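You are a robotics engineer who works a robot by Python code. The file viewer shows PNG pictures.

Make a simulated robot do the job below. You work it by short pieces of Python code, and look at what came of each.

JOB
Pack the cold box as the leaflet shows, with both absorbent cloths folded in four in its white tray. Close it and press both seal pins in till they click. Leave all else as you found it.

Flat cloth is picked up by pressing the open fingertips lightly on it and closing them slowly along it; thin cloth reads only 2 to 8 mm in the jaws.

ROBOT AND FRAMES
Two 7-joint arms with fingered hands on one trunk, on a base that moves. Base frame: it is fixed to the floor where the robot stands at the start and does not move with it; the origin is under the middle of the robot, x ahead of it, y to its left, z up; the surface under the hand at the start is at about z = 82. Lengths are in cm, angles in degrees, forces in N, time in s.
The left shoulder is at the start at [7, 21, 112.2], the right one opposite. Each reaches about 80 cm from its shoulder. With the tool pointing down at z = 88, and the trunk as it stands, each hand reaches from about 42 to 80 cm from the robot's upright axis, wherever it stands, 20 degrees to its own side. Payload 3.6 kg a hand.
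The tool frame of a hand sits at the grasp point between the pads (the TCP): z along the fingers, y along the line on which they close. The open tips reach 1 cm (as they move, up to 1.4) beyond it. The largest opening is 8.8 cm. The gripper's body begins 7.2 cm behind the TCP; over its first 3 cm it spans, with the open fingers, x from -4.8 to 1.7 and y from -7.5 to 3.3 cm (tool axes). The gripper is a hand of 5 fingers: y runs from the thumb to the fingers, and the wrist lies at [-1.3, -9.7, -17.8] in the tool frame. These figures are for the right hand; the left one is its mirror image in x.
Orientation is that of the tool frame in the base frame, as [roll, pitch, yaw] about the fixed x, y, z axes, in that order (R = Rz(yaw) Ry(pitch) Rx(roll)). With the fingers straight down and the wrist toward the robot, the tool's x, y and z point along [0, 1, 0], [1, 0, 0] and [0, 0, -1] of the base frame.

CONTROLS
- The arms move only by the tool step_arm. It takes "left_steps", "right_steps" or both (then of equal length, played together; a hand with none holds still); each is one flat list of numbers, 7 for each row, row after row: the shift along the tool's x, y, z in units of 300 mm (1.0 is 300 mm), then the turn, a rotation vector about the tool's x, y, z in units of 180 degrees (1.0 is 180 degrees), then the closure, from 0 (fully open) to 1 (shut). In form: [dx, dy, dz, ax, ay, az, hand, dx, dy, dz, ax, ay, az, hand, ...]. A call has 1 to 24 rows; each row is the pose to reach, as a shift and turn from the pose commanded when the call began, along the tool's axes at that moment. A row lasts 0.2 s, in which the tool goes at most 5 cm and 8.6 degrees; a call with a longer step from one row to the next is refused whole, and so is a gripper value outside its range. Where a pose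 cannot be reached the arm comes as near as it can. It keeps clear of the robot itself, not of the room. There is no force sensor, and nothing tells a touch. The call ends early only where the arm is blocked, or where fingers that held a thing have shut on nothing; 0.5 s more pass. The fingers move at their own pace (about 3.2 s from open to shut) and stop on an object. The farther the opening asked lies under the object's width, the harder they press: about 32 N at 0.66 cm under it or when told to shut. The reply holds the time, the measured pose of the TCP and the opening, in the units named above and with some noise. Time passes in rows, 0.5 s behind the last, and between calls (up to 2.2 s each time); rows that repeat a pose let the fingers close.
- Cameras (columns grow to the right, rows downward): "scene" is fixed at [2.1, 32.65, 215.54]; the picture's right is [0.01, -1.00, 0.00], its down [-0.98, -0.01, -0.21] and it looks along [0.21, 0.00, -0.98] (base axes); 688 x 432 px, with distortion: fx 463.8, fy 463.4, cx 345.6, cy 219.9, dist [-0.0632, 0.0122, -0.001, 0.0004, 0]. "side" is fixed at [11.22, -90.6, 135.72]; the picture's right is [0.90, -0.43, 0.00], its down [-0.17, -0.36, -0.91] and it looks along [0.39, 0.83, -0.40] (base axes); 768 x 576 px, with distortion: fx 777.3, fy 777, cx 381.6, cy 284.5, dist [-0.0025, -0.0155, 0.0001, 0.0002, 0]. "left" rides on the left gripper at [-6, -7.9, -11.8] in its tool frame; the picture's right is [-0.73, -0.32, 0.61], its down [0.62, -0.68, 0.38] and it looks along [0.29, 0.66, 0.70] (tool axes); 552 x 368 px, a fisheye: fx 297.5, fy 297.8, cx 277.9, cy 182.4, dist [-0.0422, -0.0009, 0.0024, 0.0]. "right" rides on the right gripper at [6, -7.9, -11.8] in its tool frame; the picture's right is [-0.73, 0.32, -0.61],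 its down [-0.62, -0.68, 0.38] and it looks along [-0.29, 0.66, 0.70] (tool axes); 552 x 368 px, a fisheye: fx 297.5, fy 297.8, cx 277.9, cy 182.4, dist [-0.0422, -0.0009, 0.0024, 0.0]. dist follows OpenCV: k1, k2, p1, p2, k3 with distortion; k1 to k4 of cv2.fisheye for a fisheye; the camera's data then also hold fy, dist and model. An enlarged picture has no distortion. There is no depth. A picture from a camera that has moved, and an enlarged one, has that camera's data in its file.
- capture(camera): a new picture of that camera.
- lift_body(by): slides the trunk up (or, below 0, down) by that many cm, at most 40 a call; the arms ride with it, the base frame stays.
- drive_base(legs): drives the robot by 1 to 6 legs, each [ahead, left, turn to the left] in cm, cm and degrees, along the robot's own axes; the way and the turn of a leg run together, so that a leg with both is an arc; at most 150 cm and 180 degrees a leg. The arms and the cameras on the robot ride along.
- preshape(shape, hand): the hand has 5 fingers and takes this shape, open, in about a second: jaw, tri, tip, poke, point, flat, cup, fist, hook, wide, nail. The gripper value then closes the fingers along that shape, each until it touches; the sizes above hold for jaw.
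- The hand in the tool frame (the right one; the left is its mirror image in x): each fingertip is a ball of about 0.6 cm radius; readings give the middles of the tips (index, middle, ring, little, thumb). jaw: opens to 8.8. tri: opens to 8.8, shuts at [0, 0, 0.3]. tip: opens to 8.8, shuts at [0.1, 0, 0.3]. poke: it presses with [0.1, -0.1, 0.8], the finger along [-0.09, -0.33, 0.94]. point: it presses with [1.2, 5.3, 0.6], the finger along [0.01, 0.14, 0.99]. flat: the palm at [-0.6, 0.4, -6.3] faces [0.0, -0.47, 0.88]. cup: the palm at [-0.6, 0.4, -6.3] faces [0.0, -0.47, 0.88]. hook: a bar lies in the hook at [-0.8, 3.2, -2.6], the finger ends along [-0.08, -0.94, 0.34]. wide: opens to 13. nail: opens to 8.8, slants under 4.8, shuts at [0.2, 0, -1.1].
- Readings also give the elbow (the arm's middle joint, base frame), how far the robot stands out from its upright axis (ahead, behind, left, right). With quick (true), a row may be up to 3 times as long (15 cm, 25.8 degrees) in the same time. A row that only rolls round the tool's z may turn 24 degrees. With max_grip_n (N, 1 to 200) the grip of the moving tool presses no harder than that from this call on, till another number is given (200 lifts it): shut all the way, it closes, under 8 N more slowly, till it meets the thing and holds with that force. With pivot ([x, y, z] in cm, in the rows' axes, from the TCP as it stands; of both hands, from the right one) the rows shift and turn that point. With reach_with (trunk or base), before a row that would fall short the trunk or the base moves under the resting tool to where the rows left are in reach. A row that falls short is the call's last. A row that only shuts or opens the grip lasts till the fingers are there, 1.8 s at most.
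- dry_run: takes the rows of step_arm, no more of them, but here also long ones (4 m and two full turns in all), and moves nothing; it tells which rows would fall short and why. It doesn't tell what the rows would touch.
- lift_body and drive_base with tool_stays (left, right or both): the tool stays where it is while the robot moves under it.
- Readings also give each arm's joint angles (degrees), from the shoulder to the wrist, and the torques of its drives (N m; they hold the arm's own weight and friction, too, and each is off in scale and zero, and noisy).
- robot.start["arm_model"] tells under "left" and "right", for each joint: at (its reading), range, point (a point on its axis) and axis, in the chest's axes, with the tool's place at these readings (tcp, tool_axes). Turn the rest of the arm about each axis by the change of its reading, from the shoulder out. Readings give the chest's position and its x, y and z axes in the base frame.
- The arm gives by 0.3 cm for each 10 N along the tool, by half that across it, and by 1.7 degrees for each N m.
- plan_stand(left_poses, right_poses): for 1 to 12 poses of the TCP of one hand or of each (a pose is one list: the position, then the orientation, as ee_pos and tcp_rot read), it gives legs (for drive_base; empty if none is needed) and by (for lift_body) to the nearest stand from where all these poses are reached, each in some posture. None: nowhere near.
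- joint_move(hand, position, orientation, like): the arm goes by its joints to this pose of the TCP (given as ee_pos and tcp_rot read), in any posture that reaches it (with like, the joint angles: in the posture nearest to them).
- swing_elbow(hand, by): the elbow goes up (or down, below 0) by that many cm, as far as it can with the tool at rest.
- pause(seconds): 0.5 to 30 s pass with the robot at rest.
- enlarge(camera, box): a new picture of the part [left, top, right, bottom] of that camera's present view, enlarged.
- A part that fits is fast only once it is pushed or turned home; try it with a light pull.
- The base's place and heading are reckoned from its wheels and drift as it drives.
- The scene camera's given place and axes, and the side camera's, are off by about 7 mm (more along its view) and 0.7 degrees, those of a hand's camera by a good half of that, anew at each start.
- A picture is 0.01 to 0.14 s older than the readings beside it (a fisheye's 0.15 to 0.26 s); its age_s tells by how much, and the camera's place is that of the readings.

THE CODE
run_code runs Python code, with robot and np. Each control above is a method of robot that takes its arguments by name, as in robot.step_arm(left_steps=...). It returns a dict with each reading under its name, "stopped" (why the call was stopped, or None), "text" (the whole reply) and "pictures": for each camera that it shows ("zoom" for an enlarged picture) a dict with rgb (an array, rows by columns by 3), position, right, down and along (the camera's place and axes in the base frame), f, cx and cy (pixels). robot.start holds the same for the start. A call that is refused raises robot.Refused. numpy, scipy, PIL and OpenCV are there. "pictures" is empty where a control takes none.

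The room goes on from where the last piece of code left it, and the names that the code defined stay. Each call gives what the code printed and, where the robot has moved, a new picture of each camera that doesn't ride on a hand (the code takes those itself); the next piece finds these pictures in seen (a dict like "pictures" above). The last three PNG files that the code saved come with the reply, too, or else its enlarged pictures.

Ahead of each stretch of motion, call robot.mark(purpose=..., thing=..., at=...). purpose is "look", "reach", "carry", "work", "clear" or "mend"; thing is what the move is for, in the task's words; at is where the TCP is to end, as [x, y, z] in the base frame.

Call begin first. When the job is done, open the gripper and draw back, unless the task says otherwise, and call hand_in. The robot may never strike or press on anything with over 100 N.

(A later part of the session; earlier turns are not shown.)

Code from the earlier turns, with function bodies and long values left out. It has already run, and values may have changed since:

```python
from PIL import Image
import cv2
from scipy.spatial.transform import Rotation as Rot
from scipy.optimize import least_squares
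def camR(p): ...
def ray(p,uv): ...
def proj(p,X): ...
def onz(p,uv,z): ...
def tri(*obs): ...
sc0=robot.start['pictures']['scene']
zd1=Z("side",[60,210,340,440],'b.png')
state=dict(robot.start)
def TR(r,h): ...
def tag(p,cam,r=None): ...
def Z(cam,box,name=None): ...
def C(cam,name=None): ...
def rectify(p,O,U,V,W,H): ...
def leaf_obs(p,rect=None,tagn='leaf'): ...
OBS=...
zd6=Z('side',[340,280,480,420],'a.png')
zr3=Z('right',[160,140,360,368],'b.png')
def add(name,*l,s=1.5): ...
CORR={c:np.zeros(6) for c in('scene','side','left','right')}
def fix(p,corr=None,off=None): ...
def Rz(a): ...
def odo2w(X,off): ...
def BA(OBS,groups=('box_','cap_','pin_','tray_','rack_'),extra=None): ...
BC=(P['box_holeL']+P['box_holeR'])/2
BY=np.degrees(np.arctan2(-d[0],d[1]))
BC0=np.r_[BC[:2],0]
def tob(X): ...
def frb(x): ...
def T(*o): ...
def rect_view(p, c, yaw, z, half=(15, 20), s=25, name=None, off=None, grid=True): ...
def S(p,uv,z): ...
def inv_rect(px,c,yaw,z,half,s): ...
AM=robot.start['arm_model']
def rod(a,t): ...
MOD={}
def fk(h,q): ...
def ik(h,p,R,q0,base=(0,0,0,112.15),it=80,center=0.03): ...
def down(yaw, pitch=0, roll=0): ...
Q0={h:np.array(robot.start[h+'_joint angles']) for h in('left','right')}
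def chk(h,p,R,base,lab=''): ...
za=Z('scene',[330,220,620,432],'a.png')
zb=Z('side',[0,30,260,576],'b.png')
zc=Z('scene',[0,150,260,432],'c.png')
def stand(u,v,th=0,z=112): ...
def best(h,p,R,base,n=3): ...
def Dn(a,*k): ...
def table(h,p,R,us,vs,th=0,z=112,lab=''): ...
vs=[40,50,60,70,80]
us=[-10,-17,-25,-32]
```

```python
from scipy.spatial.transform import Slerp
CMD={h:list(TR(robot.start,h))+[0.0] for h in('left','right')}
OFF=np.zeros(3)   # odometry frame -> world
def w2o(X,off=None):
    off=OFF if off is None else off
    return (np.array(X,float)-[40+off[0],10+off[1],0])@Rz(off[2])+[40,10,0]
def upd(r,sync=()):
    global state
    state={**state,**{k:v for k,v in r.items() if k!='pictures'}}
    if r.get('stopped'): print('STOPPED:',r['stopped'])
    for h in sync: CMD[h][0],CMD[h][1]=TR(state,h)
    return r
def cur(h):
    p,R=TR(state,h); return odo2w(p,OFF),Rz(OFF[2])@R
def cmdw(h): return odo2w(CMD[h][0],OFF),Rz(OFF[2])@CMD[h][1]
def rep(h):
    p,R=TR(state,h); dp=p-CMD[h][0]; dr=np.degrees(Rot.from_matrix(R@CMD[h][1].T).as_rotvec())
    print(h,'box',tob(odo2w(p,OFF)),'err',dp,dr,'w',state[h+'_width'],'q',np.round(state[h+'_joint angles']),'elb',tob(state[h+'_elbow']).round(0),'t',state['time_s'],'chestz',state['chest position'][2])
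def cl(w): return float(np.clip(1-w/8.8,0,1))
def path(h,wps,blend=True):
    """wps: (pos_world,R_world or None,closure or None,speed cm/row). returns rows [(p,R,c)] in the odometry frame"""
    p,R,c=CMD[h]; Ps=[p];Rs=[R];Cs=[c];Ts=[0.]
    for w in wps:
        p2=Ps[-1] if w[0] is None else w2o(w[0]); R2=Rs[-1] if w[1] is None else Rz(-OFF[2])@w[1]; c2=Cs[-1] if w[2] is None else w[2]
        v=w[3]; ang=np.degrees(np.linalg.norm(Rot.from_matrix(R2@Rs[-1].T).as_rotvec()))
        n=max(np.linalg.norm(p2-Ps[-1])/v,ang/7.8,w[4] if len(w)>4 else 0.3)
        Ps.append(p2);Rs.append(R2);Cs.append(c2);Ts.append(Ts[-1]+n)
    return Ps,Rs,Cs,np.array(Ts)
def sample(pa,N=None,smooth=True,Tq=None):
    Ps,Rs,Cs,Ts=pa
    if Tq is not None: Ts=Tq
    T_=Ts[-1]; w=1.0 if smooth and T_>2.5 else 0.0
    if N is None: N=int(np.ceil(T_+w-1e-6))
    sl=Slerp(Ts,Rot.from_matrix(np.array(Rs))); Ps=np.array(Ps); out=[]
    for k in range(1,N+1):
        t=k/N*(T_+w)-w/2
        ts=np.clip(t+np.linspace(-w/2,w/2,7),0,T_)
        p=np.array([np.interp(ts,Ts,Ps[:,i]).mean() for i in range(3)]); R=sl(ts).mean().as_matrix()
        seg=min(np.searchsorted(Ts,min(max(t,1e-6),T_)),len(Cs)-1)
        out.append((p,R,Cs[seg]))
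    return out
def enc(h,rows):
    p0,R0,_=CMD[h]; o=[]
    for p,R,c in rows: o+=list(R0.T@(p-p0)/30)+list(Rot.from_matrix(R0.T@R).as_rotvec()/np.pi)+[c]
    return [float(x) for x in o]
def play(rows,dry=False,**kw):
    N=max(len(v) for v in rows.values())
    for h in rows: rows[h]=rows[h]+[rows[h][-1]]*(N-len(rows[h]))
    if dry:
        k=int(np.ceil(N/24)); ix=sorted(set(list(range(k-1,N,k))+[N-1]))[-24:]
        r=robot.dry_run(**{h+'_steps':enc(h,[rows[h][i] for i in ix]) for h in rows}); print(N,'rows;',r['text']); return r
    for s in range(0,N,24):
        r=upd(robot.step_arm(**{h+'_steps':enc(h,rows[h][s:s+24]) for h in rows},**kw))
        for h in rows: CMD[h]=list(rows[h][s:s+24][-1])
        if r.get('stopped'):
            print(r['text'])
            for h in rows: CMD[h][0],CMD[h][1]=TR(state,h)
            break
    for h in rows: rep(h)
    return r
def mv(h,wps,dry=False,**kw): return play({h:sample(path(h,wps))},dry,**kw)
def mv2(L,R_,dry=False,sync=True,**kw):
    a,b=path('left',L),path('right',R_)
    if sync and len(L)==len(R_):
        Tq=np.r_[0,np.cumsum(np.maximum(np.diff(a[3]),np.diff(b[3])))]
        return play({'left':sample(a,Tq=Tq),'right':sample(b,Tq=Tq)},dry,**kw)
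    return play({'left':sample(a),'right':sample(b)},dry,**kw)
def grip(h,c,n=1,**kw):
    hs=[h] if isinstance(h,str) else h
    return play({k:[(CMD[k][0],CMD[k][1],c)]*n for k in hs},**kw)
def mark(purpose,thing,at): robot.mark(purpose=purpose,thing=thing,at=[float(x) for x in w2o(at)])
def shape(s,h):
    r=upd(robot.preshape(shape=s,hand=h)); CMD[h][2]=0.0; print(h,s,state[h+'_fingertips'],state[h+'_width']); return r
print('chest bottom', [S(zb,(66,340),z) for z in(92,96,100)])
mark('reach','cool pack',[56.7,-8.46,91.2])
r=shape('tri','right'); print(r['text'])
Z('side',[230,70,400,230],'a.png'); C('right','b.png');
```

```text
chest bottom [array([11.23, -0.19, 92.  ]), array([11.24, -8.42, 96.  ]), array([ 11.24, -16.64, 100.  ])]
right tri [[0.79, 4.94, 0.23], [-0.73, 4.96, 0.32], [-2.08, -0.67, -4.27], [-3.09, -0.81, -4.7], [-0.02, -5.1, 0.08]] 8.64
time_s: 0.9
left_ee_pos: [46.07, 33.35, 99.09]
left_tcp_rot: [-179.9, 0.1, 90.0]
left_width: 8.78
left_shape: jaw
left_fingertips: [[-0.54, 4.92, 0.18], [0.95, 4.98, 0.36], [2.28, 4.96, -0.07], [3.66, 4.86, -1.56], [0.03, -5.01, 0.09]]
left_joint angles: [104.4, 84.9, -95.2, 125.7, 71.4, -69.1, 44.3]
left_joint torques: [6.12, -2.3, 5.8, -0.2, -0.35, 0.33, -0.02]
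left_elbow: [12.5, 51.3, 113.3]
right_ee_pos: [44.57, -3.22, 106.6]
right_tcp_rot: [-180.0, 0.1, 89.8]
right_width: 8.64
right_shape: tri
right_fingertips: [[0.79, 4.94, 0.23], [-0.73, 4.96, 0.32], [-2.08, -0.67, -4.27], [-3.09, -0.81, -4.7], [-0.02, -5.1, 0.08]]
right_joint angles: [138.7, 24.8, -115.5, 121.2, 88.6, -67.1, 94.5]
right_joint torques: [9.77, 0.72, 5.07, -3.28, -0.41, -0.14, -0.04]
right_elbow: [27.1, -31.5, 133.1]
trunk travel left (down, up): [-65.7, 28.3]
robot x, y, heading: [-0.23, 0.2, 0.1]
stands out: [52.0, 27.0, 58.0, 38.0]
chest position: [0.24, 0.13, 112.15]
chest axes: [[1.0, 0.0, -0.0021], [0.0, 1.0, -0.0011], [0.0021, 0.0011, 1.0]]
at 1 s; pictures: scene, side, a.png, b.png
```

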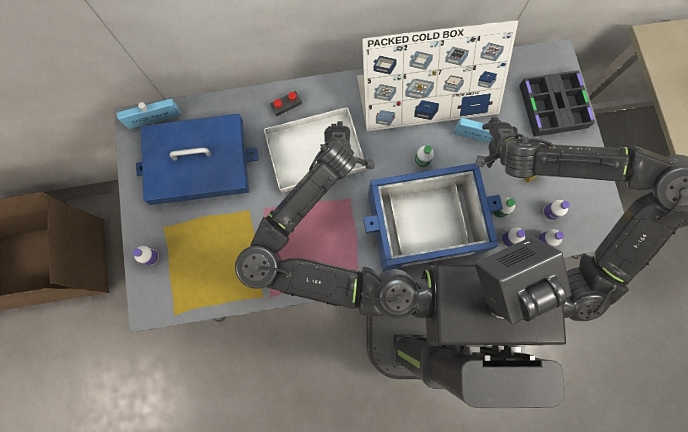

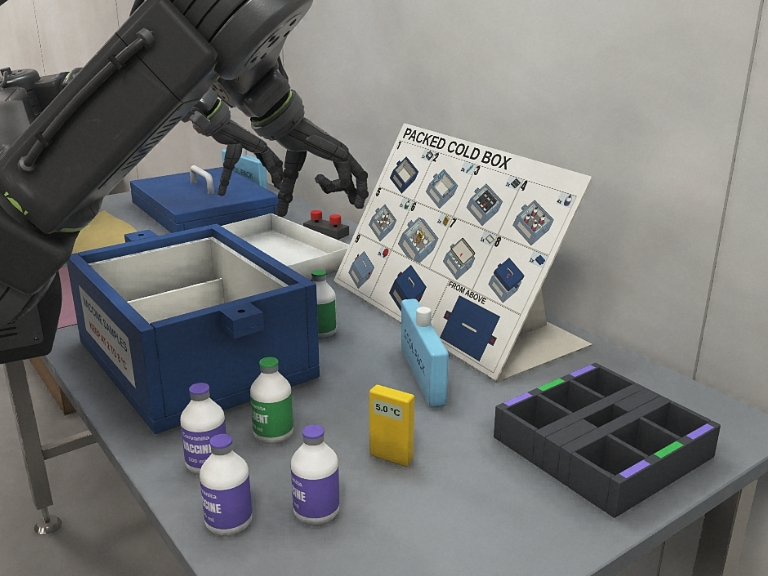

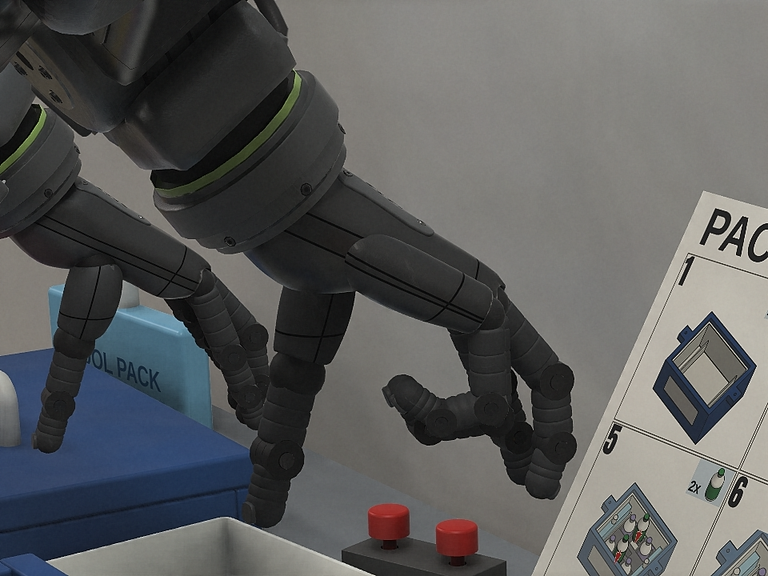

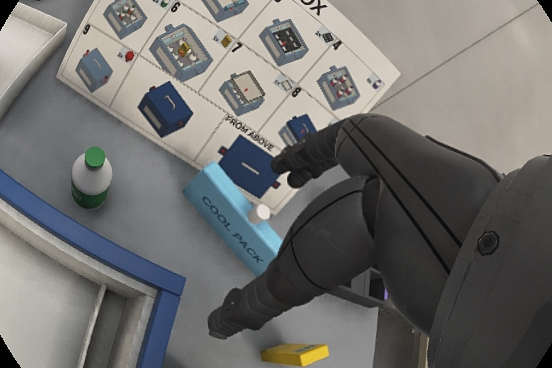

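```python
PK1=np.array([56.71,-8.46,91.96]); Rp=down(76.5)
w=[(PK1+[-1,-0.5,7.5],down(62),cl(4.2),3.5),(PK1+[0,0,3.8],Rp,cl(4.2),2.5)]
mv('right',w,dry=True)
mv('right',w)
a1=Z('right',[140,100,400,368],'a.png'); a2=Z('side',[350,220,500,340],'b.png'); a3=C('right','c.png')
print(state['right_fingertips'])
```

```text
11 rows; every row is in reach
right fingertips at the last pose, as now bent (base frame): [[57.1, -3.6, 95.6], [58.5, -3.9, 95.5], [58.5, -9.7, 100.0], [59.4, -10.1, 100.5], [55.5, -13.4, 95.7]]
right box [ 23.5  -22.55  95.86] err [-0.02 -0.13  0.1 ] [-0.02 -0.1   0.2 ] w 4.18 q [ 100.   37. -102.   84.  121.  -54.  -39.] elb [ -5. -46. 116.] t 4.5 chestz 112.13
[[0.79, 2.67, 0.43], [-0.73, 2.71, 0.35], [-2.05, -0.68, -4.6], [-2.96, -0.7, -5.19], [0.05, -2.8, 0.24]]
at 5 s; pictures: scene, side, a.png, b.png, c.png
```

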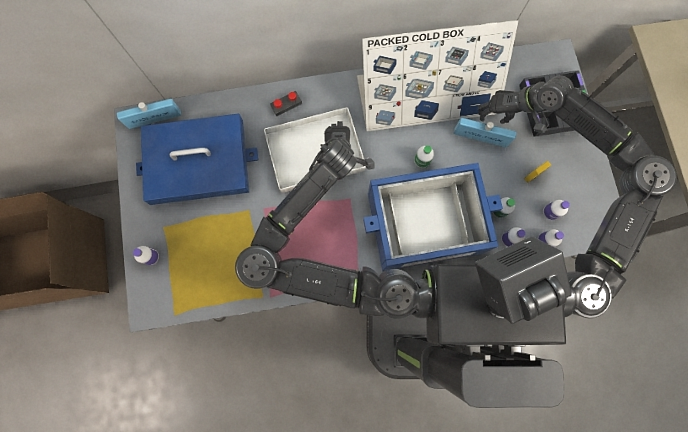

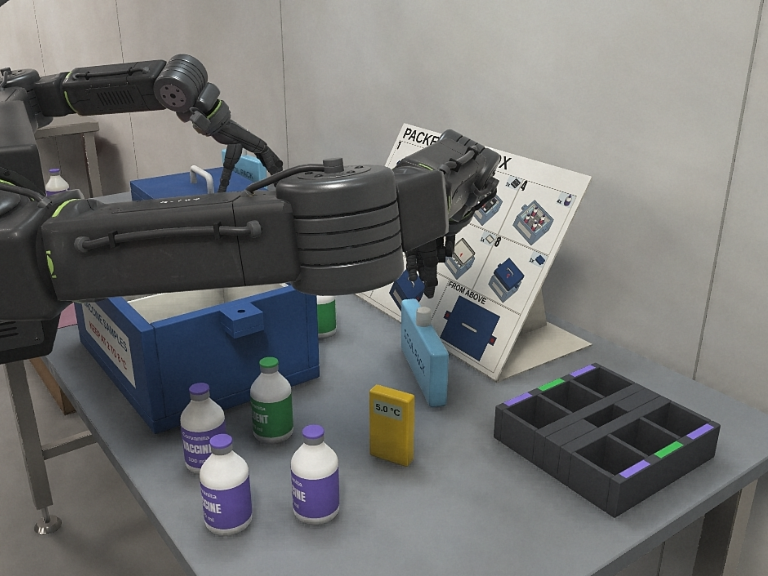

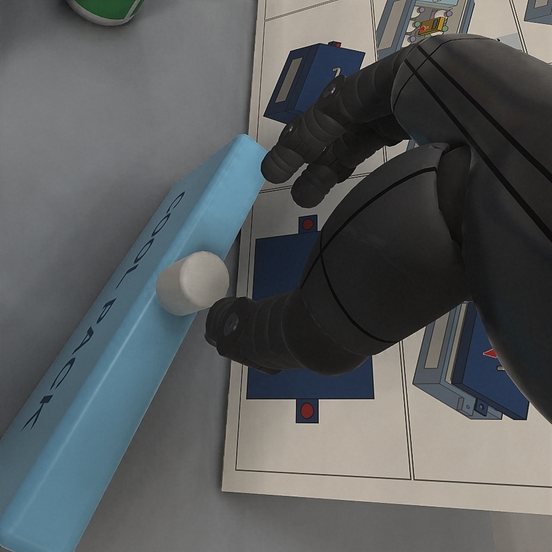

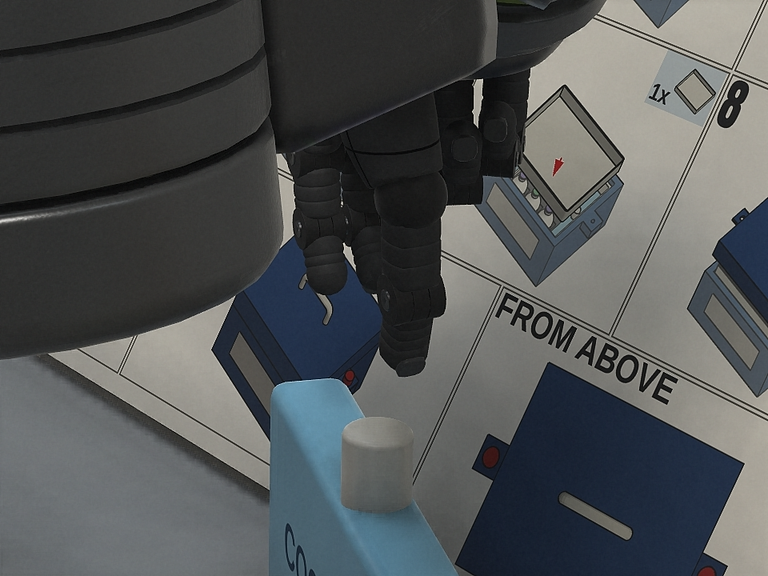

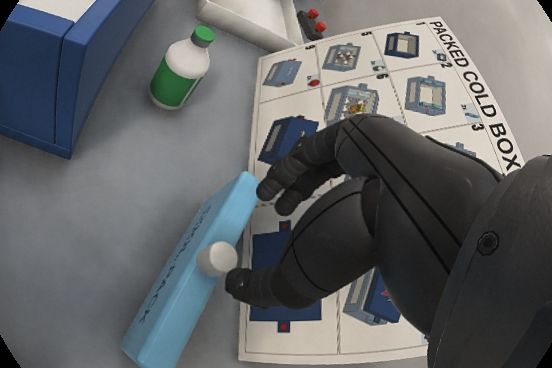

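```python
def tips(h): 
    p,R=TR(state,h); return np.array(state[h+'_fingertips'])@R.T+p
def draw(p,pts=(),segs=(),name=None,off=None,sc=1):
    q=fix(p,off=off); im=np.ascontiguousarray(p['rgb']).copy()
    if sc!=1: im=cv2.resize(im,None,fx=sc,fy=sc,interpolation=cv2.INTER_CUBIC)
    f=lambda X:(np.atleast_2d(proj(q,X))+.5)*sc-.5
    for X in pts:
        u=f(X)[0]
        if np.abs(u).max()<1e4: cv2.drawMarker(im,(int(round(u[0])),int(round(u[1]))),(255,255,0),cv2.MARKER_CROSS,9,1)
    for s in segs:
        s=np.array(s,float); s=np.concatenate([np.linspace(a,b,8) for a,b in zip(s[:-1],s[1:])]); s=s[(s-q['position'])@q['along']>1]
        if len(s)>1: cv2.polylines(im,[np.round(np.clip(f(s),-1e4,1e4)*16).astype(np.int32)],False,(255,60,60),1,cv2.LINE_AA,4)
    if name: Image.fromarray(im).save(name)
    return im
def circ(c,r): t=np.linspace(0,2*np.pi,25); return np.array(c,float)+r*np.c_[np.cos(t),np.sin(t),0*t]
print(proj(fix(a1),PK1),proj(fix(a1),tips('right')),proj(fix(a2),tips('right')))
a4=Z('right',[230,10,530,250])
OBS+=leaf_obs(a4)
a5=Z('scene',[445,100,565,190],'b.png'); a6=Z('right',[20,0,260,170],'c.png')
draw(a1,tips('right'),[circ(PK1,1.0)],'a.png',sc=1.5);
```

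```text
[219.79 268.2 ] [[283.18 172.59]
 [316.36 196.94]
 [442.64 267.16]
 [486.31 283.11]
 [240.26 328.59]] [[328.65 283.48]
 [380.99 275.82]
 [465.91 148.95]
 [499.6  125.96]
 [406.85 352.8 ]]
234 11
at 5 s; pictures: b.png, c.png, a.png
```

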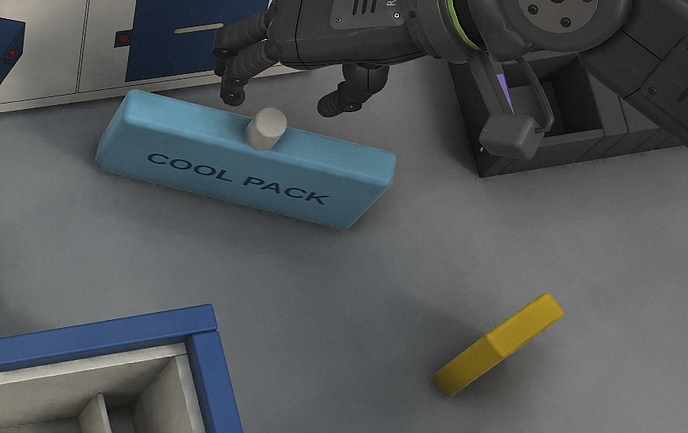

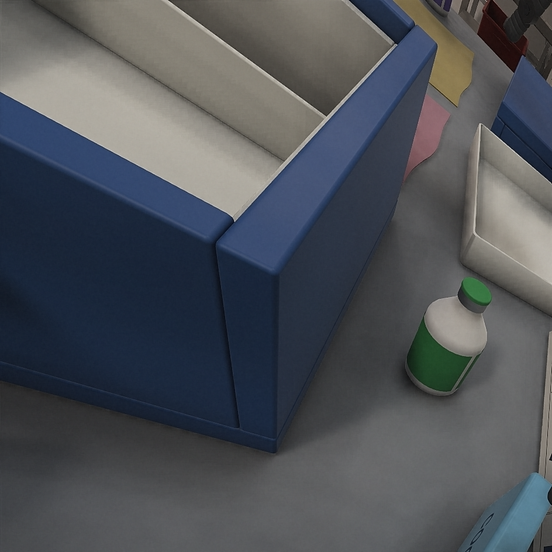

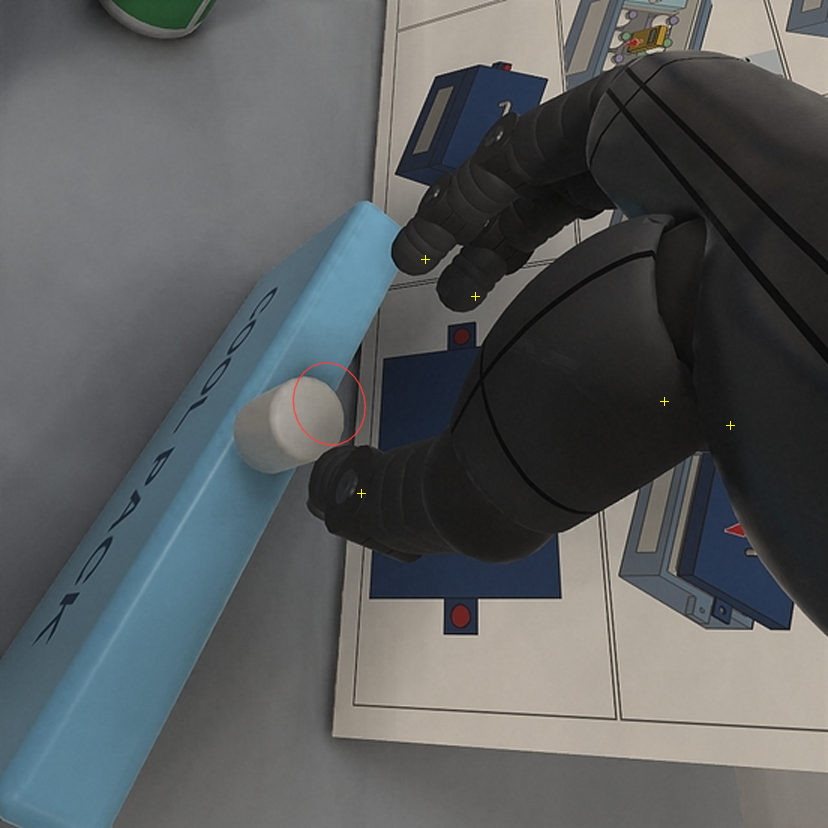

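```python
add('packcap',(a1,(204.5,279)),(a2,(378,429)),(a5,(270,123)))
add('cap_G1',(a6,(477,292)))
add('box_FR',(a6,(277,270)),(a5,(212,305)),s=2.5)
add('box_FL',(a6,(437,45)),s=2.5)
add('tray_NR',(a6,(473,233)),s=2.5);add('tray_NL',(a6,(480,124)),s=2.5)
add('tab_boxFR',(a6,(277,453)),(zd1,(683,418)),s=2.5)
tp=tips('right')
KN=[(a1,tp[0],(279,165),3),(a1,tp[1],(309,189),3),(a2,tp[0],(326,274),4),(a2,tp[4],(405,354),4),(a5,tp[0],(232.5,95),2.5),(a5,tp[4],(328,106),2.5)]
def extra(corr,Pn): 
    return np.concatenate([(proj(fix(p,corr),X)-uv)/s for p,X,uv,s in KN])
P=BA(OBS,groups=('box_','cap_','pin_','tray_','rack_','tab_'),extra=extra)
for n in P:
    if not n.startswith('leaf'): print(n,P[n])
print(extra(CORR,P))
```

```text
scene [-0.02  0.16  0.15 -0.32  0.38  0.03]
side [-0.13 -0.14 -0.33  0.44  0.22 -0.03]
left [ 0.47 -0.13 -0.06 -0.08  0.18 -0.08]
right [ 0.38  0.08  0.4  -0.5   0.23  0.24]
bad packcap right [ 3.54 -0.28]
box_FL [38.23 25.66 96.  ]
box_FR [43.58 -3.61 96.02]
box_NL [15.84 21.38 96.02]
box_NR [20.71 -7.83 96.01]
box_holeL [26.4  25.31 96.03]
box_holeR [32.47 -7.63 96.06]
cap_G1 [48.87  9.21 91.89]
cap_G2 [ 33.7  -13.6   91.92]
cap_V1 [ 24.99 -15.97  91.91]
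cap_V2 [ 24.58 -26.62  91.91]
cap_V3 [ 33.26 -29.03  91.91]
lidholeR [49.96 60.79 82.65]
packcap [56.62 -9.07 91.99]
pin_L [65.34 53.06 86.13]
pin_R [67.77 48.69 86.14]
rack_a [ 74.84 -22.84  86.48]
rack_b [ 78.15 -40.25  86.47]
rack_c [ 60.44 -43.43  86.46]
rack_d [ 57.27 -25.89  86.44]
tab_boxFR [43.67 -3.5  82.01]
tab_pinkFR [36.71 30.82 82.01]
tray_FL [56.86 56.7  85.8 ]
tray_FR [64.07 31.92 85.78]
tray_NL [38.27 51.29 85.78]
tray_NR [45.64 26.53 85.78]
[-1.47  0.05 -0.25  0.27 -1.01  0.33 -1.23 -2.47  0.67  1.36  0.36  0.34]
at 5 s; pictures: none, as the robot has not moved
```

```python
def setbox():
    global BC,BY,BC0
    BC=(P['box_holeL']+P['box_holeR'])/2; d=P['box_holeL']-P['box_holeR']; BY=np.degrees(np.arctan2(-d[0],d[1])); BC0=np.r_[BC[:2],0]; print(BC,BY)
setbox()
e=S(a5,[(98,168),(349,229)],82.1); d=e[0]-e[1]; hd=np.degrees(np.arctan2(d[1],d[0])); print(e,hd)
PK1=P['packcap'].copy(); Rp=down(hd)
mv('right',[(PK1+[0,0,2.2],Rp,None,1.2),(np.r_[PK1[:2],91.3],Rp,None,1.2)])
grip('right',1.0,max_grip_n=20)
print(state['right_fingertips'])
a1=Z('right',[140,100,400,368],'a.png'); a2=Z('side',[360,260,490,420],'b.png')
```

```text
[29.44  8.84 96.04] 10.436823245521065
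[[ 57.62  -0.97  82.1 ]
 [ 53.65 -17.07  82.1 ]] 76.15864629105252
right box [ 23.4  -22.69  91.41] err [-0.06 -0.16  0.11] [-0.    0.    0.04] w 4.18 q [  96.   38. -104.   84.  120.  -50.  -41.] elb [ -5. -46. 114.] t 6.0 chestz 112.11
right box [ 23.39 -22.69  91.38] err [-0.07 -0.16  0.08] [-0.    0.    0.04] w 1.19 q [  96.   38. -104.   84.  120.  -50.  -41.] elb [ -5. -46. 114.] t 8.2 chestz 112.11
[[0.68, 1.11, 0.3], [-0.81, 1.12, 0.3], [-2.11, -0.65, -5.17], [-3.04, -0.58, -5.73], [0.13, -1.38, 0.21]]
at 8 s; pictures: scene, side, a.png, b.png
```

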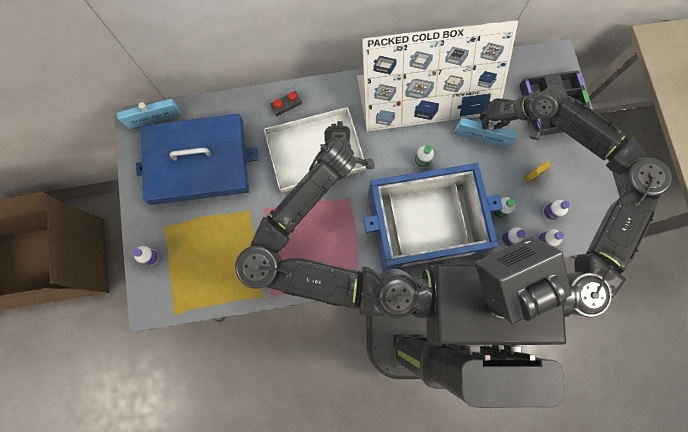

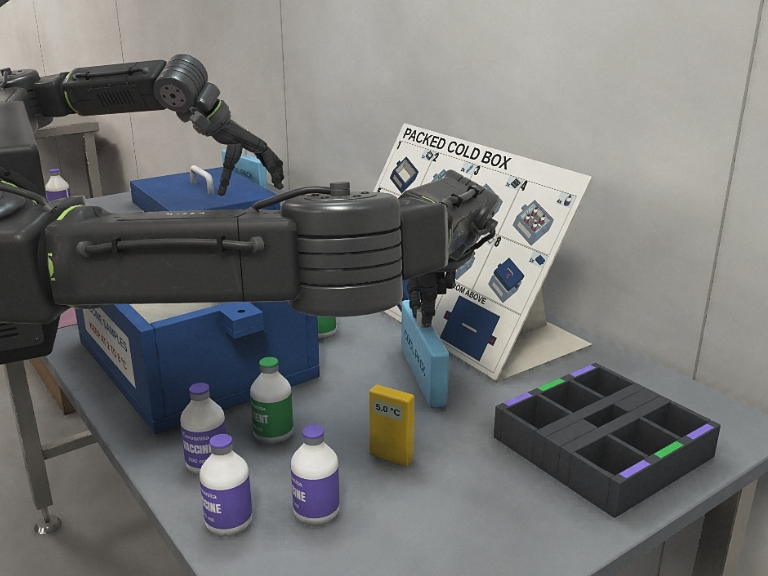

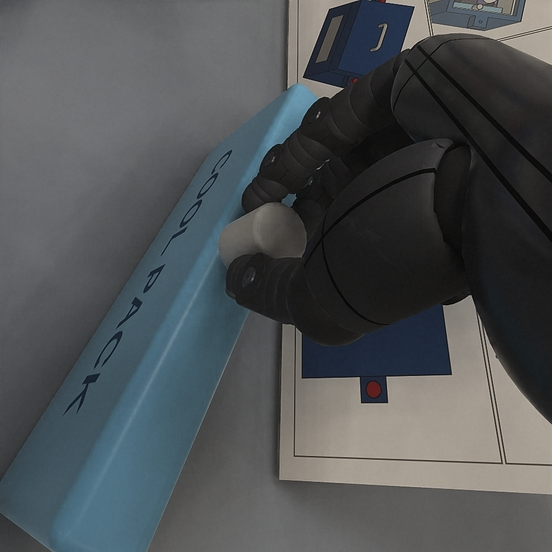

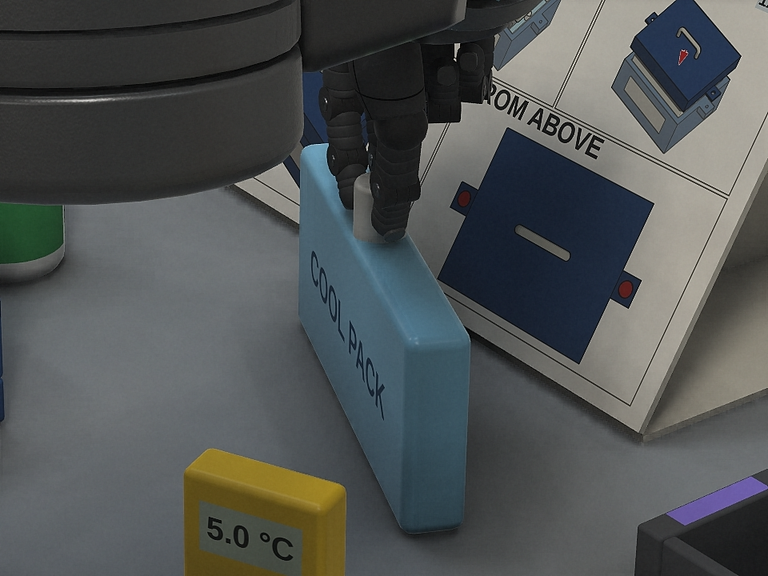

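```python
mark('carry','cool pack',frb([0,11.1,93]))
mv('right',[(np.r_[PK1[:2],94],None,None,1.0),(np.r_[PK1[:2]+[-2,1],108.5],None,None,3)])
print(state['right_fingertips'])
a1=Z('right',[100,100,380,368],'a.png'); a2=Z('side',[340,120,500,300],'b.png')
```

```text
right box [ 21.6  -21.3  108.56] err [-0.08 -0.12  0.06] [-0.1   0.02  0.04] w 1.15 q [113.  37. -99.  84. 127. -65. -32.] elb [ -6. -46. 122.] t 10.6 chestz 112.12
[[0.62, 1.25, 0.29], [-0.82, 1.12, 0.28], [-2.15, -0.39, -5.46], [-3.14, -0.33, -5.93], [-0.08, -1.41, 0.2]]
at 11 s; pictures: scene, side, a.png, b.png
```

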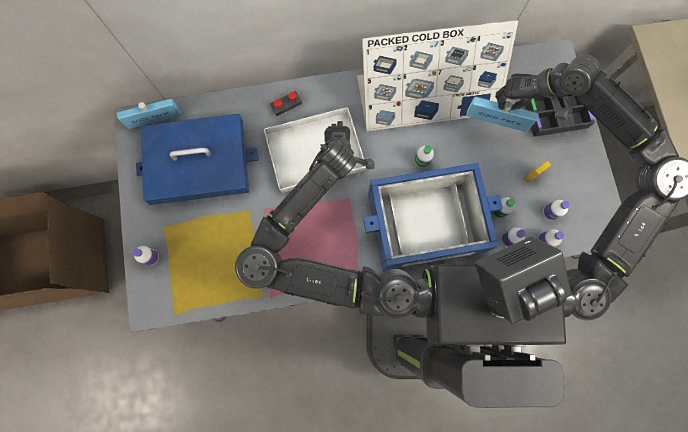

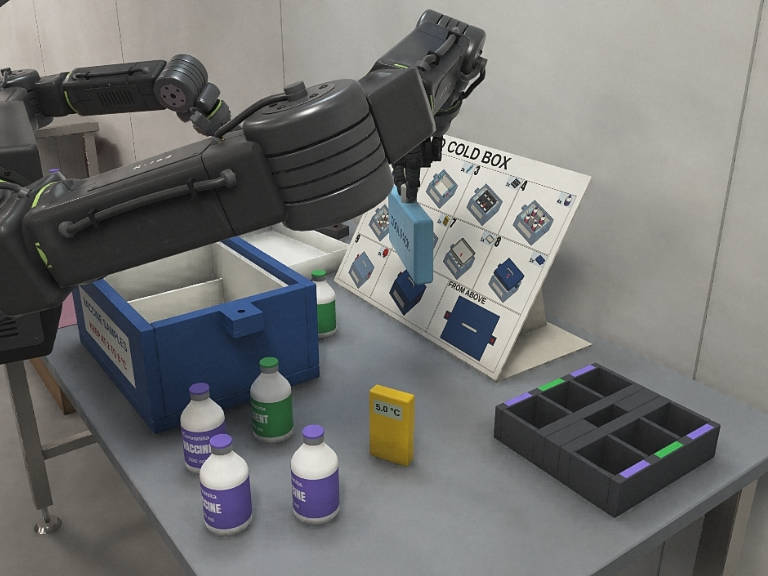

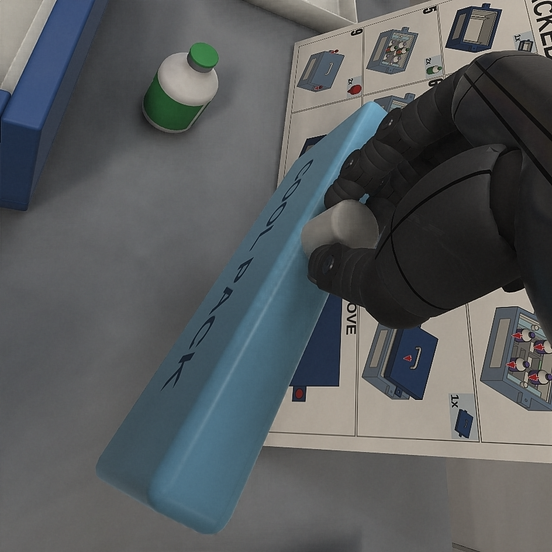

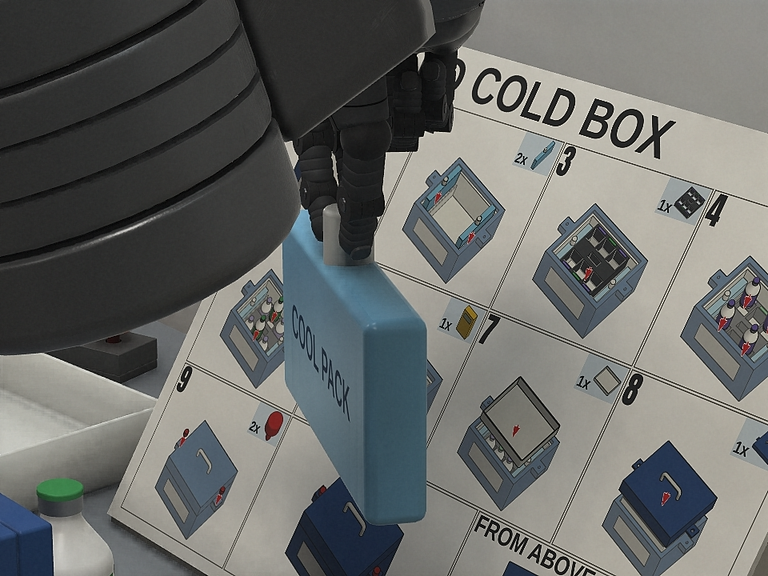

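```python
from scipy.spatial import ConvexHull
from scipy import ndimage as ndi
def fib(n):
    i=np.arange(n)+.5; ph=np.arccos(1-2*i/n); th=np.pi*(1+5**.5)*i; return np.c_[np.cos(th)*np.sin(ph),np.sin(th)*np.sin(ph),np.cos(ph)]
SPH=fib(500)
def rbox(d,r): return np.sign(SPH)*(np.array(d)/2-r)+r*SPH
def hsv(p): return cv2.cvtColor(cv2.GaussianBlur(p['rgb'],(0,0),0.8),cv2.COLOR_RGB2HSV).astype(float)
def m_pack(p):
    h=hsv(p); return (h[...,0]>88)&(h[...,0]<104)&(h[...,1]>60)&(h[...,2]>45)
def outline(p,mask,seed,dark=48,step=3):
    lab,n=ndi.label(ndi.binary_opening(mask,iterations=2)); s=np.array(seed).round().astype(int)
    ys,xs=np.nonzero(lab); i=np.argmin((ys-s[1])**2+(xs-s[0])**2); m=ndi.binary_fill_holes(lab==lab[ys[i],xs[i]])
    c=max(cv2.findContours(m.astype(np.uint8),cv2.RETR_EXTERNAL,cv2.CHAIN_APPROX_NONE)[0],key=len)[:,0,:]
    hull=cv2.convexHull(c); h=hsv(p); dk=ndi.binary_dilation((h[...,2]<dark)&~m,iterations=3)
    H_,W_=m.shape
    c=np.array([q for q in c[::step] if 2<q[0]<W_-3 and 2<q[1]<H_-3 and not dk[q[1],q[0]] and cv2.pointPolygonTest(hull,(float(q[0]),float(q[1])),True)<2.0])
    return c.astype(float)
def hulld(q,V,pts):
    eq=ConvexHull(proj(q,V)).equations; return (pts@eq[:,:2].T+eq[:,2]).max(1)+0.5
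def pose(x,R0): return x[:3],Rot.from_rotvec(np.radians(x[3:6])).as_matrix()@R0
def fit_sil(views,V,p0,R0,sig=(1,1,1,5,5,5),off=None):
    qs=[(fix(p,off=off),pts) for p,pts in views]; x0=np.r_[p0,0,0,0]
    def f(x):
        c,R=pose(x,R0); return np.concatenate([hulld(q,V@R.T+c,pts)/1.5/np.sqrt(len(pts)/30) for q,pts in qs]+[(x-x0)/np.array(sig)])
    s=least_squares(f,x0,loss='soft_l1',diff_step=None,x_scale=[1,1,1,5,5,5]); c,R=pose(s.x,R0)
    print('rms',[np.round(np.median(np.abs(hulld(q,V@R.T+c,pts))),2) for q,pts in qs],[len(p) for q,p in qs]); return c,R
def showfit(views,Vw,name,off=None):
    ims=[]
    for p,pts in views:
        im=p['rgb'].copy(); uv=proj(fix(p,off=off),Vw); hl=uv[ConvexHull(uv).vertices]
        for q in pts: cv2.circle(im,(int(q[0]),int(q[1])),1,(255,255,0),-1)
        cv2.polylines(im,[np.round(hl*16).astype(np.int32)],True,(255,0,0),1,cv2.LINE_AA,4)
        ims.append(cv2.copyMakeBorder(im,0,576-im.shape[0],0,0,0))
    Image.fromarray(np.hstack(ims)).save(name)
a4=Z('right',[230,10,530,250]); OBS+=leaf_obs(a4); add('cap_G1',(a1,(204,54)))
P=BA(OBS,groups=('box_','cap_','pin_','tray_','rack_','tab_'),extra=extra); setbox()
c0=np.r_[P['packcap'][:2],86]
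vs=[(p,outline(p,m_pack(p),proj(fix(p),c0))) for p in(zd6,a5,zr3)]
def f(x):
    V=rbox(x[3:6],x[6])@Rz(x[2]).T+[x[0],x[1],82+x[5]/2]
    return np.concatenate([hulld(fix(p),V,pts) for p,pts in vs])
s=least_squares(f,[c0[0],c0[1],76,17,2.4,8,.3],loss='soft_l1'); print(s.x); x=s.x
showfit(vs,rbox(x[3:6],x[6])@Rz(x[2]).T+[x[0],x[1],82+x[5]/2],'a.png')
```

```text
141 12
scene [-0.17  0.24 -1.1  -0.4   0.28  0.07]
side [-0.16 -0.09 -1.29  0.45  0.19  0.11]
left [ 0.21  0.1  -0.21 -0.15  0.13 -0.  ]
right [ 0.43  0.04  0.13 -0.6   0.08  0.32]
bad packcap right [ 4.19 -0.18]
bad packcap right [ 0.77 -3.46]
[29.17  9.02 96.09] 10.422221906481077
[56.59 -9.05 75.76 16.95  2.27  7.77  0.18]
at 11 s; pictures: none, as the robot has not moved
```

View /workdir/runs/start0/a.png

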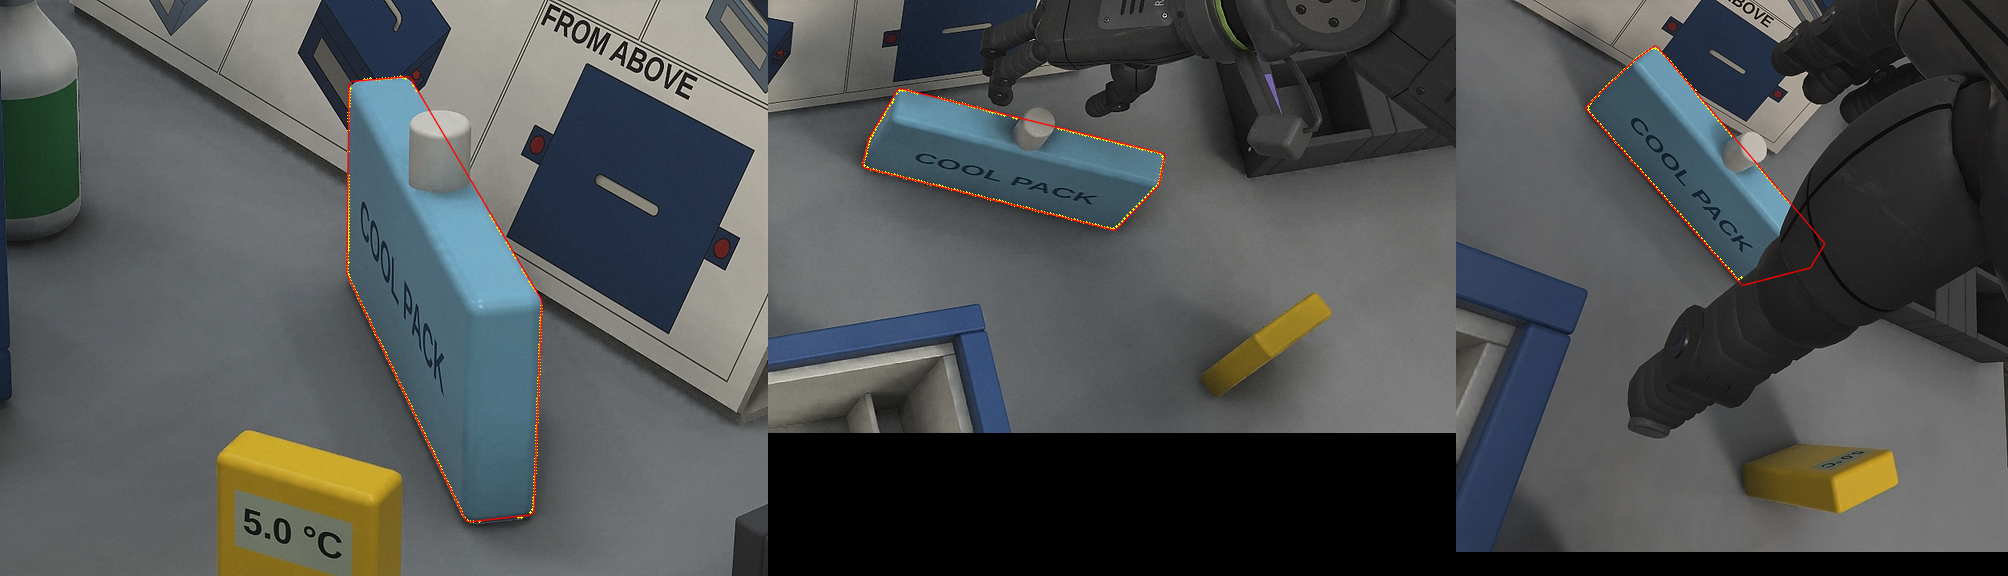

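```python
def pkey(p): return (p['cam'],)+tuple(np.round(np.array(p['position'])/0.7).astype(int)) if p['cam'] in('left','right') else None
def BA2(OBS,KN=(),groups=('box_','cap_','pin_','tray_','rack_','tab_')):
    from scipy.sparse import lil_matrix
    names=sorted({o[0] for o in OBS}); names=[n for n in names if sum(o[0]==n for o in OBS)>1]
    obs=[o for o in OBS if o[0] in names]; cams=list(CORR)
    X0=np.array([tri(*[(fix(o[1]),o[2]) for o in obs if o[0]==n])[0] for n in names])
    pics={id(o[1]):o[1] for o in obs}; idx={k:[i for i,o in enumerate(obs) if id(o[1])==k] for k in pics}
    reps=[]; pk={}
    for k,p in pics.items():
        if p['cam'] in('left','right'):
            j=[i for i,r in enumerate(reps) if np.linalg.norm(r-p['position'])<0.5]
            if not j: reps.append(np.array(p['position'])); j=[len(reps)-1]
            pk[k]=j[0]
    M=24+6*len(reps)
    ni=np.array([names.index(o[0]) for o in obs]); uv=np.array([o[2] for o in obs]); sg=np.array([o[3] for o in obs])
    def f(x,ret=False):
        corr={c:x[6*i:6*i+6] for i,c in enumerate(cams)}; nu=x[24:M].reshape(-1,6); X=x[M:].reshape(-1,3); e=np.zeros((len(obs),2))
        for k,p in pics.items():
            cc={p['cam']:corr[p['cam']]+(nu[pk[k]] if k in pk else 0)}
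            e[idx[k]]=np.atleast_2d(proj(fix(p,cc),X[ni[idx[k]]]))-uv[idx[k]]
        if ret: return e
        res=[(e/sg[:,None]).ravel(),(nu/[.06,.06,.06,.1,.1,.1]).ravel()]
        for c in cams: res.append(corr[c]/((1 if c in('scene','side') else .55)*np.array([.4,.4,.7,.45,.45,.45])))
        for g in groups:
            z=X[[i for i,n in enumerate(names) if n.startswith(g)],2]
            if len(z)>1: res.append((z-z.mean())/0.08)
        res+= [(proj(fix(p,corr),Xk)-u)/s for p,Xk,u,s in KN]
        return np.concatenate(res)
    s=least_squares(f,np.r_[np.concatenate([CORR[c] for c in cams]),np.zeros(M-24),X0.ravel()],loss='soft_l1',f_scale=2)
    e=f(s.x,True)
    for i,c in enumerate(cams): CORR[c]=s.x[6*i:6*i+6]; print(c,CORR[c])
    print(s.x[24:M].reshape(-1,6))
    for o,ee in zip(obs,e):
        if np.hypot(*ee)>2.2*o[3]: print('bad',o[0],o[1]['cam'],ee)
    return dict(zip(names,s.x[M:].reshape(-1,3)))
P=BA2(OBS,KN); setbox()
for n in P:
    if not n.startswith('leaf'): print(n,P[n],tob(P[n]))
def showfit(views,Vw,name,off=None):
    ims=[]
    for p,pts in views:
        im=p['rgb'].copy(); uv=proj(fix(p,off=off),Vw); hl=uv[ConvexHull(uv).vertices]
        for q in pts: cv2.circle(im,(int(q[0]),int(q[1])),1,(255,255,0),-1)
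        cv2.polylines(im,[np.round(hl*16).astype(np.int32)],True,(255,0,0),1,cv2.LINE_AA,4)
        ims.append(cv2.copyMakeBorder(im,0,576-im.shape[0],0,0,0))
    im=Image.fromarray(np.hstack(ims)); im.thumbnail((1560,1000)); im.save(name)
VP=rbox([2.3,17,7.8],0.2)  # in tool-like axes
a3=Z('scene',[455,75,555,145])
tp_,tR=cur('right'); c0=tp_+tR@[0,0,5.45]
vs=[(p,outline(p,m_pack(p),proj(fix(p),c0))) for p in(a1,a2,a3)]
c,R=fit_sil(vs,VP,c0,tR)
def inhand(h,c,R):
    tp_,tR=cur(h); g=(tR.T@(c-tp_),tR.T@R); print('in hand',g[0],np.degrees(Rot.from_matrix(g[1]).as_rotvec())); return g
G=inhand('right',c,R); showfit(vs,VP@R.T+c,'a.png')
c,R=fit_sil(vs[:1],VP,c0,tR); inhand('right',c,R);
```

```text
scene [-0.03  0.18 -0.1  -0.36  0.37 -0.  ]
side [-0.07 -0.15 -0.5   0.47  0.13  0.01]
left [ 0.39 -0.07 -0.21 -0.12  0.15 -0.07]
right [ 0.36  0.1   0.32 -0.43  0.14  0.23]
[[ 0.05  0.03 -0.06 -0.03  0.03  0.01]
 [ 0.02 -0.01 -0.   -0.02  0.02 -0.01]
 [ 0.02 -0.07  0.02  0.06  0.05  0.02]
 [-0.02  0.04  0.05 -0.09 -0.04  0.01]]
bad packcap right [ 3.6  -0.58]
[29.31  8.86 96.14] 10.480563094133224
box_FL [38.09 25.71 96.1 ] [11.7  14.96 96.1 ]
box_FR [43.49 -3.59 96.1 ] [ 11.68 -14.83  96.1 ]
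box_NL [15.68 21.41 96.12] [-11.12  14.81  96.12]
box_NR [20.59 -7.84 96.1 ] [-11.62 -14.84  96.1 ]
box_holeL [26.26 25.35 96.13] [ 0.   16.77 96.13]
box_holeR [32.36 -7.63 96.15] [  0.   -16.77  96.15]
cap_G1 [48.75  9.25 91.98] [19.19 -3.16 91.98]
cap_G2 [ 33.59 -13.61  91.99] [  0.12 -22.87  91.99]
cap_V1 [ 24.88 -15.99  91.98] [ -8.88 -23.63  91.98]
cap_V2 [ 24.48 -26.66  91.99] [-11.21 -34.05  91.99]
cap_V3 [ 33.17 -29.06  91.98] [ -3.1  -37.99  91.98]
lidholeR [49.8  60.87 82.76] [29.61 47.41 82.76]
packcap [56.54 -9.05 92.05] [ 23.52 -22.56  92.05]
pin_L [65.18 53.13 86.24] [43.33 37.01 86.24]
pin_R [67.62 48.77 86.25] [44.93 32.27 86.25]
rack_a [ 74.78 -22.83  86.52] [ 38.95 -39.43  86.52]
rack_b [ 78.09 -40.27  86.51] [ 39.03 -57.18  86.51]
rack_c [ 60.38 -43.46  86.5 ] [ 21.04 -57.1   86.5 ]
rack_d [ 57.2  -25.9   86.48] [ 21.1  -39.25  86.48]
tab_boxFR [43.57 -3.45 82.07] [ 11.78 -14.7   82.07]
tab_pinkFR [36.57 30.87 82.06] [11.14 20.32 82.06]
tray_FL [56.7  56.77 85.92] [35.65 42.13 85.92]
tray_FR [63.93 31.97 85.9 ] [38.25 16.43 85.9 ]
tray_NL [38.11 51.35 85.9 ] [16.39 40.17 85.9 ]
tray_NR [45.5  26.57 85.9 ] [19.15 14.46 85.9 ]
rms [np.float64(1.44), np.float64(40.96), np.float64(0.67)] [233, 6, 231]
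in hand [-0.28 -0.2   5.86] [ 3.85 -1.39  3.39]
rms [np.float64(0.39)] [233]
in hand [-0.19 -0.05  5.81] [ 0.22 -0.52  1.6 ]
at 11 s; pictures: a.png
```

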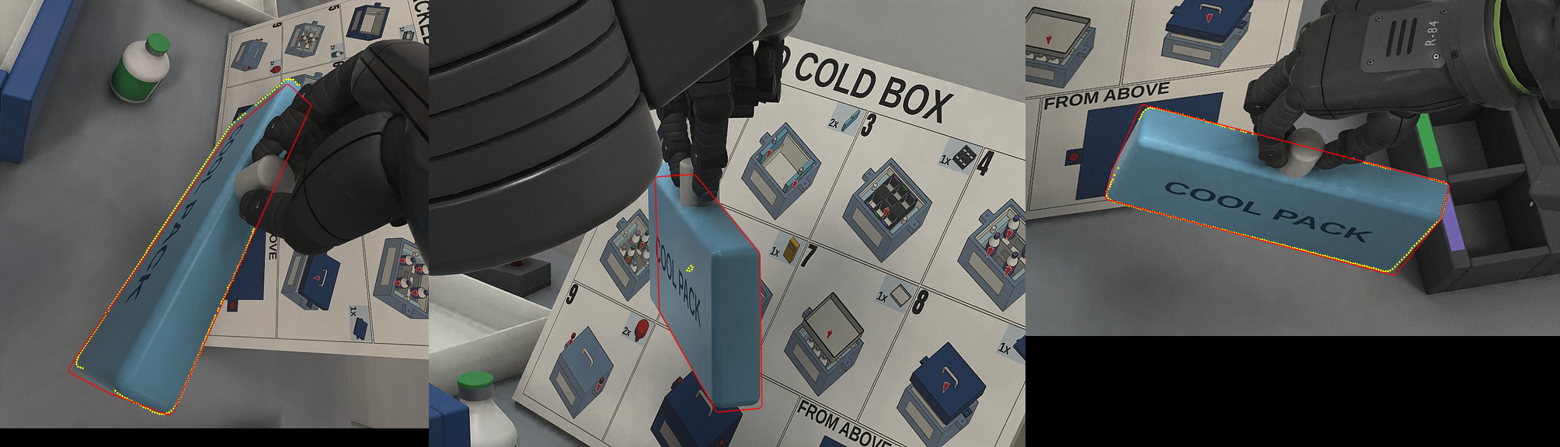

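```python
def basepose():
    x,y,t=state['robot x, y, heading']; w=odo2w([x,y,0],OFF); return w[0],w[1],t+OFF[2]
def legs_to(stands):
    x,y,t=basepose(); L=[]
    for s in stands:
        w=stand(*s); d=Rz(t).T@[w[0]-x,w[1]-y,0]; a=np.radians(w[2]-t)
        if abs(a)>1e-3:
            A=np.array([[np.sin(a),-(1-np.cos(a))],[1-np.cos(a),np.sin(a)]])/a; d=np.linalg.solve(A,d[:2])
        L.append([float(d[0]),float(d[1]),float(np.degrees(a))]); x,y,t=w[:3]
    return L
def drive(stands,**kw):
    L=legs_to(stands); print('legs',np.array(L))
    e={h:(TR(state,h)[0]-CMD[h][0]) for h in CMD}
    r=upd(robot.drive_base(legs=L,**kw),sync=('left','right')); b=basepose()
    print('base',tob([b[0],b[1],0])[:2],b[2]-BY,r['stands out']); rep('left');rep('right')
    if r.get('stopped'): print(r['text'])
    return r
r=drive([(-41,3,0)]); print(r['text'])
```

```text
legs [[-10.91   5.19  10.38]]
base [-40.49   2.92] -0.18056309413322325 [60.0, 27.0, 58.0, 44.0]
left box [ 5.52 35.96 99.04] err [0. 0. 0.] [0. 0. 0.] w 8.78 q [104.  85. -95. 126.  71. -69.  44.] elb [-28.  54. 113.] t 12.5 chestz 112.12
right box [ 13.8   -5.6  108.49] err [0. 0. 0.] [0. 0. 0.] w 1.15 q [113.  37. -99.  84. 127. -65. -32.] elb [-10. -34. 122.] t 12.5 chestz 112.12
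time_s: 12.5
left_ee_pos: [28.19, 45.23, 99.04]
left_tcp_rot: [-179.8, 0.0, 100.2]
left_width: 8.78
left_shape: jaw
left_fingertips: [[-0.54, 4.92, 0.18], [0.95, 4.98, 0.36], [2.28, 4.96, -0.07], [3.66, 4.86, -1.56], [0.03, -5.01, 0.09]]
left_joint angles: [104.4, 85.0, -95.1, 125.7, 71.4, -69.1, 44.3]
left_joint torques: [6.53, -1.43, 6.02, 0.11, -0.37, 0.24, 0.02]
left_elbow: [-8.2, 57.0, 113.3]
right_ee_pos: [43.9, 5.87, 108.49]
right_tcp_rot: [180.0, -0.1, 176.5]
right_width: 1.15
right_shape: tri
right_fingertips: [[0.62, 1.25, 0.29], [-0.82, 1.12, 0.28], [-2.15, -0.39, -5.46], [-3.14, -0.33, -5.93], [-0.07, -1.32, 0.18]]
right_joint angles: [112.9, 36.7, -98.7, 83.8, 126.6, -65.0, -32.5]
right_joint torques: [15.95, 0.08, 8.16, -1.71, 0.38, 0.62, 0.04]
right_elbow: [26.2, -26.7, 122.0]
trunk travel left (down, up): [-65.7, 28.3]
robot x, y, heading: [-11.04, 4.37, 10.3]
stands out: [60.0, 27.0, 58.0, 44.0]
chest position: [-10.94, 4.36, 112.12]
chest axes: [[0.984, 0.1779, -0.0037], [-0.1779, 0.984, -0.0004], [0.0036, 0.0011, 1.0]]
at 12 s; pictures: scene, side
```

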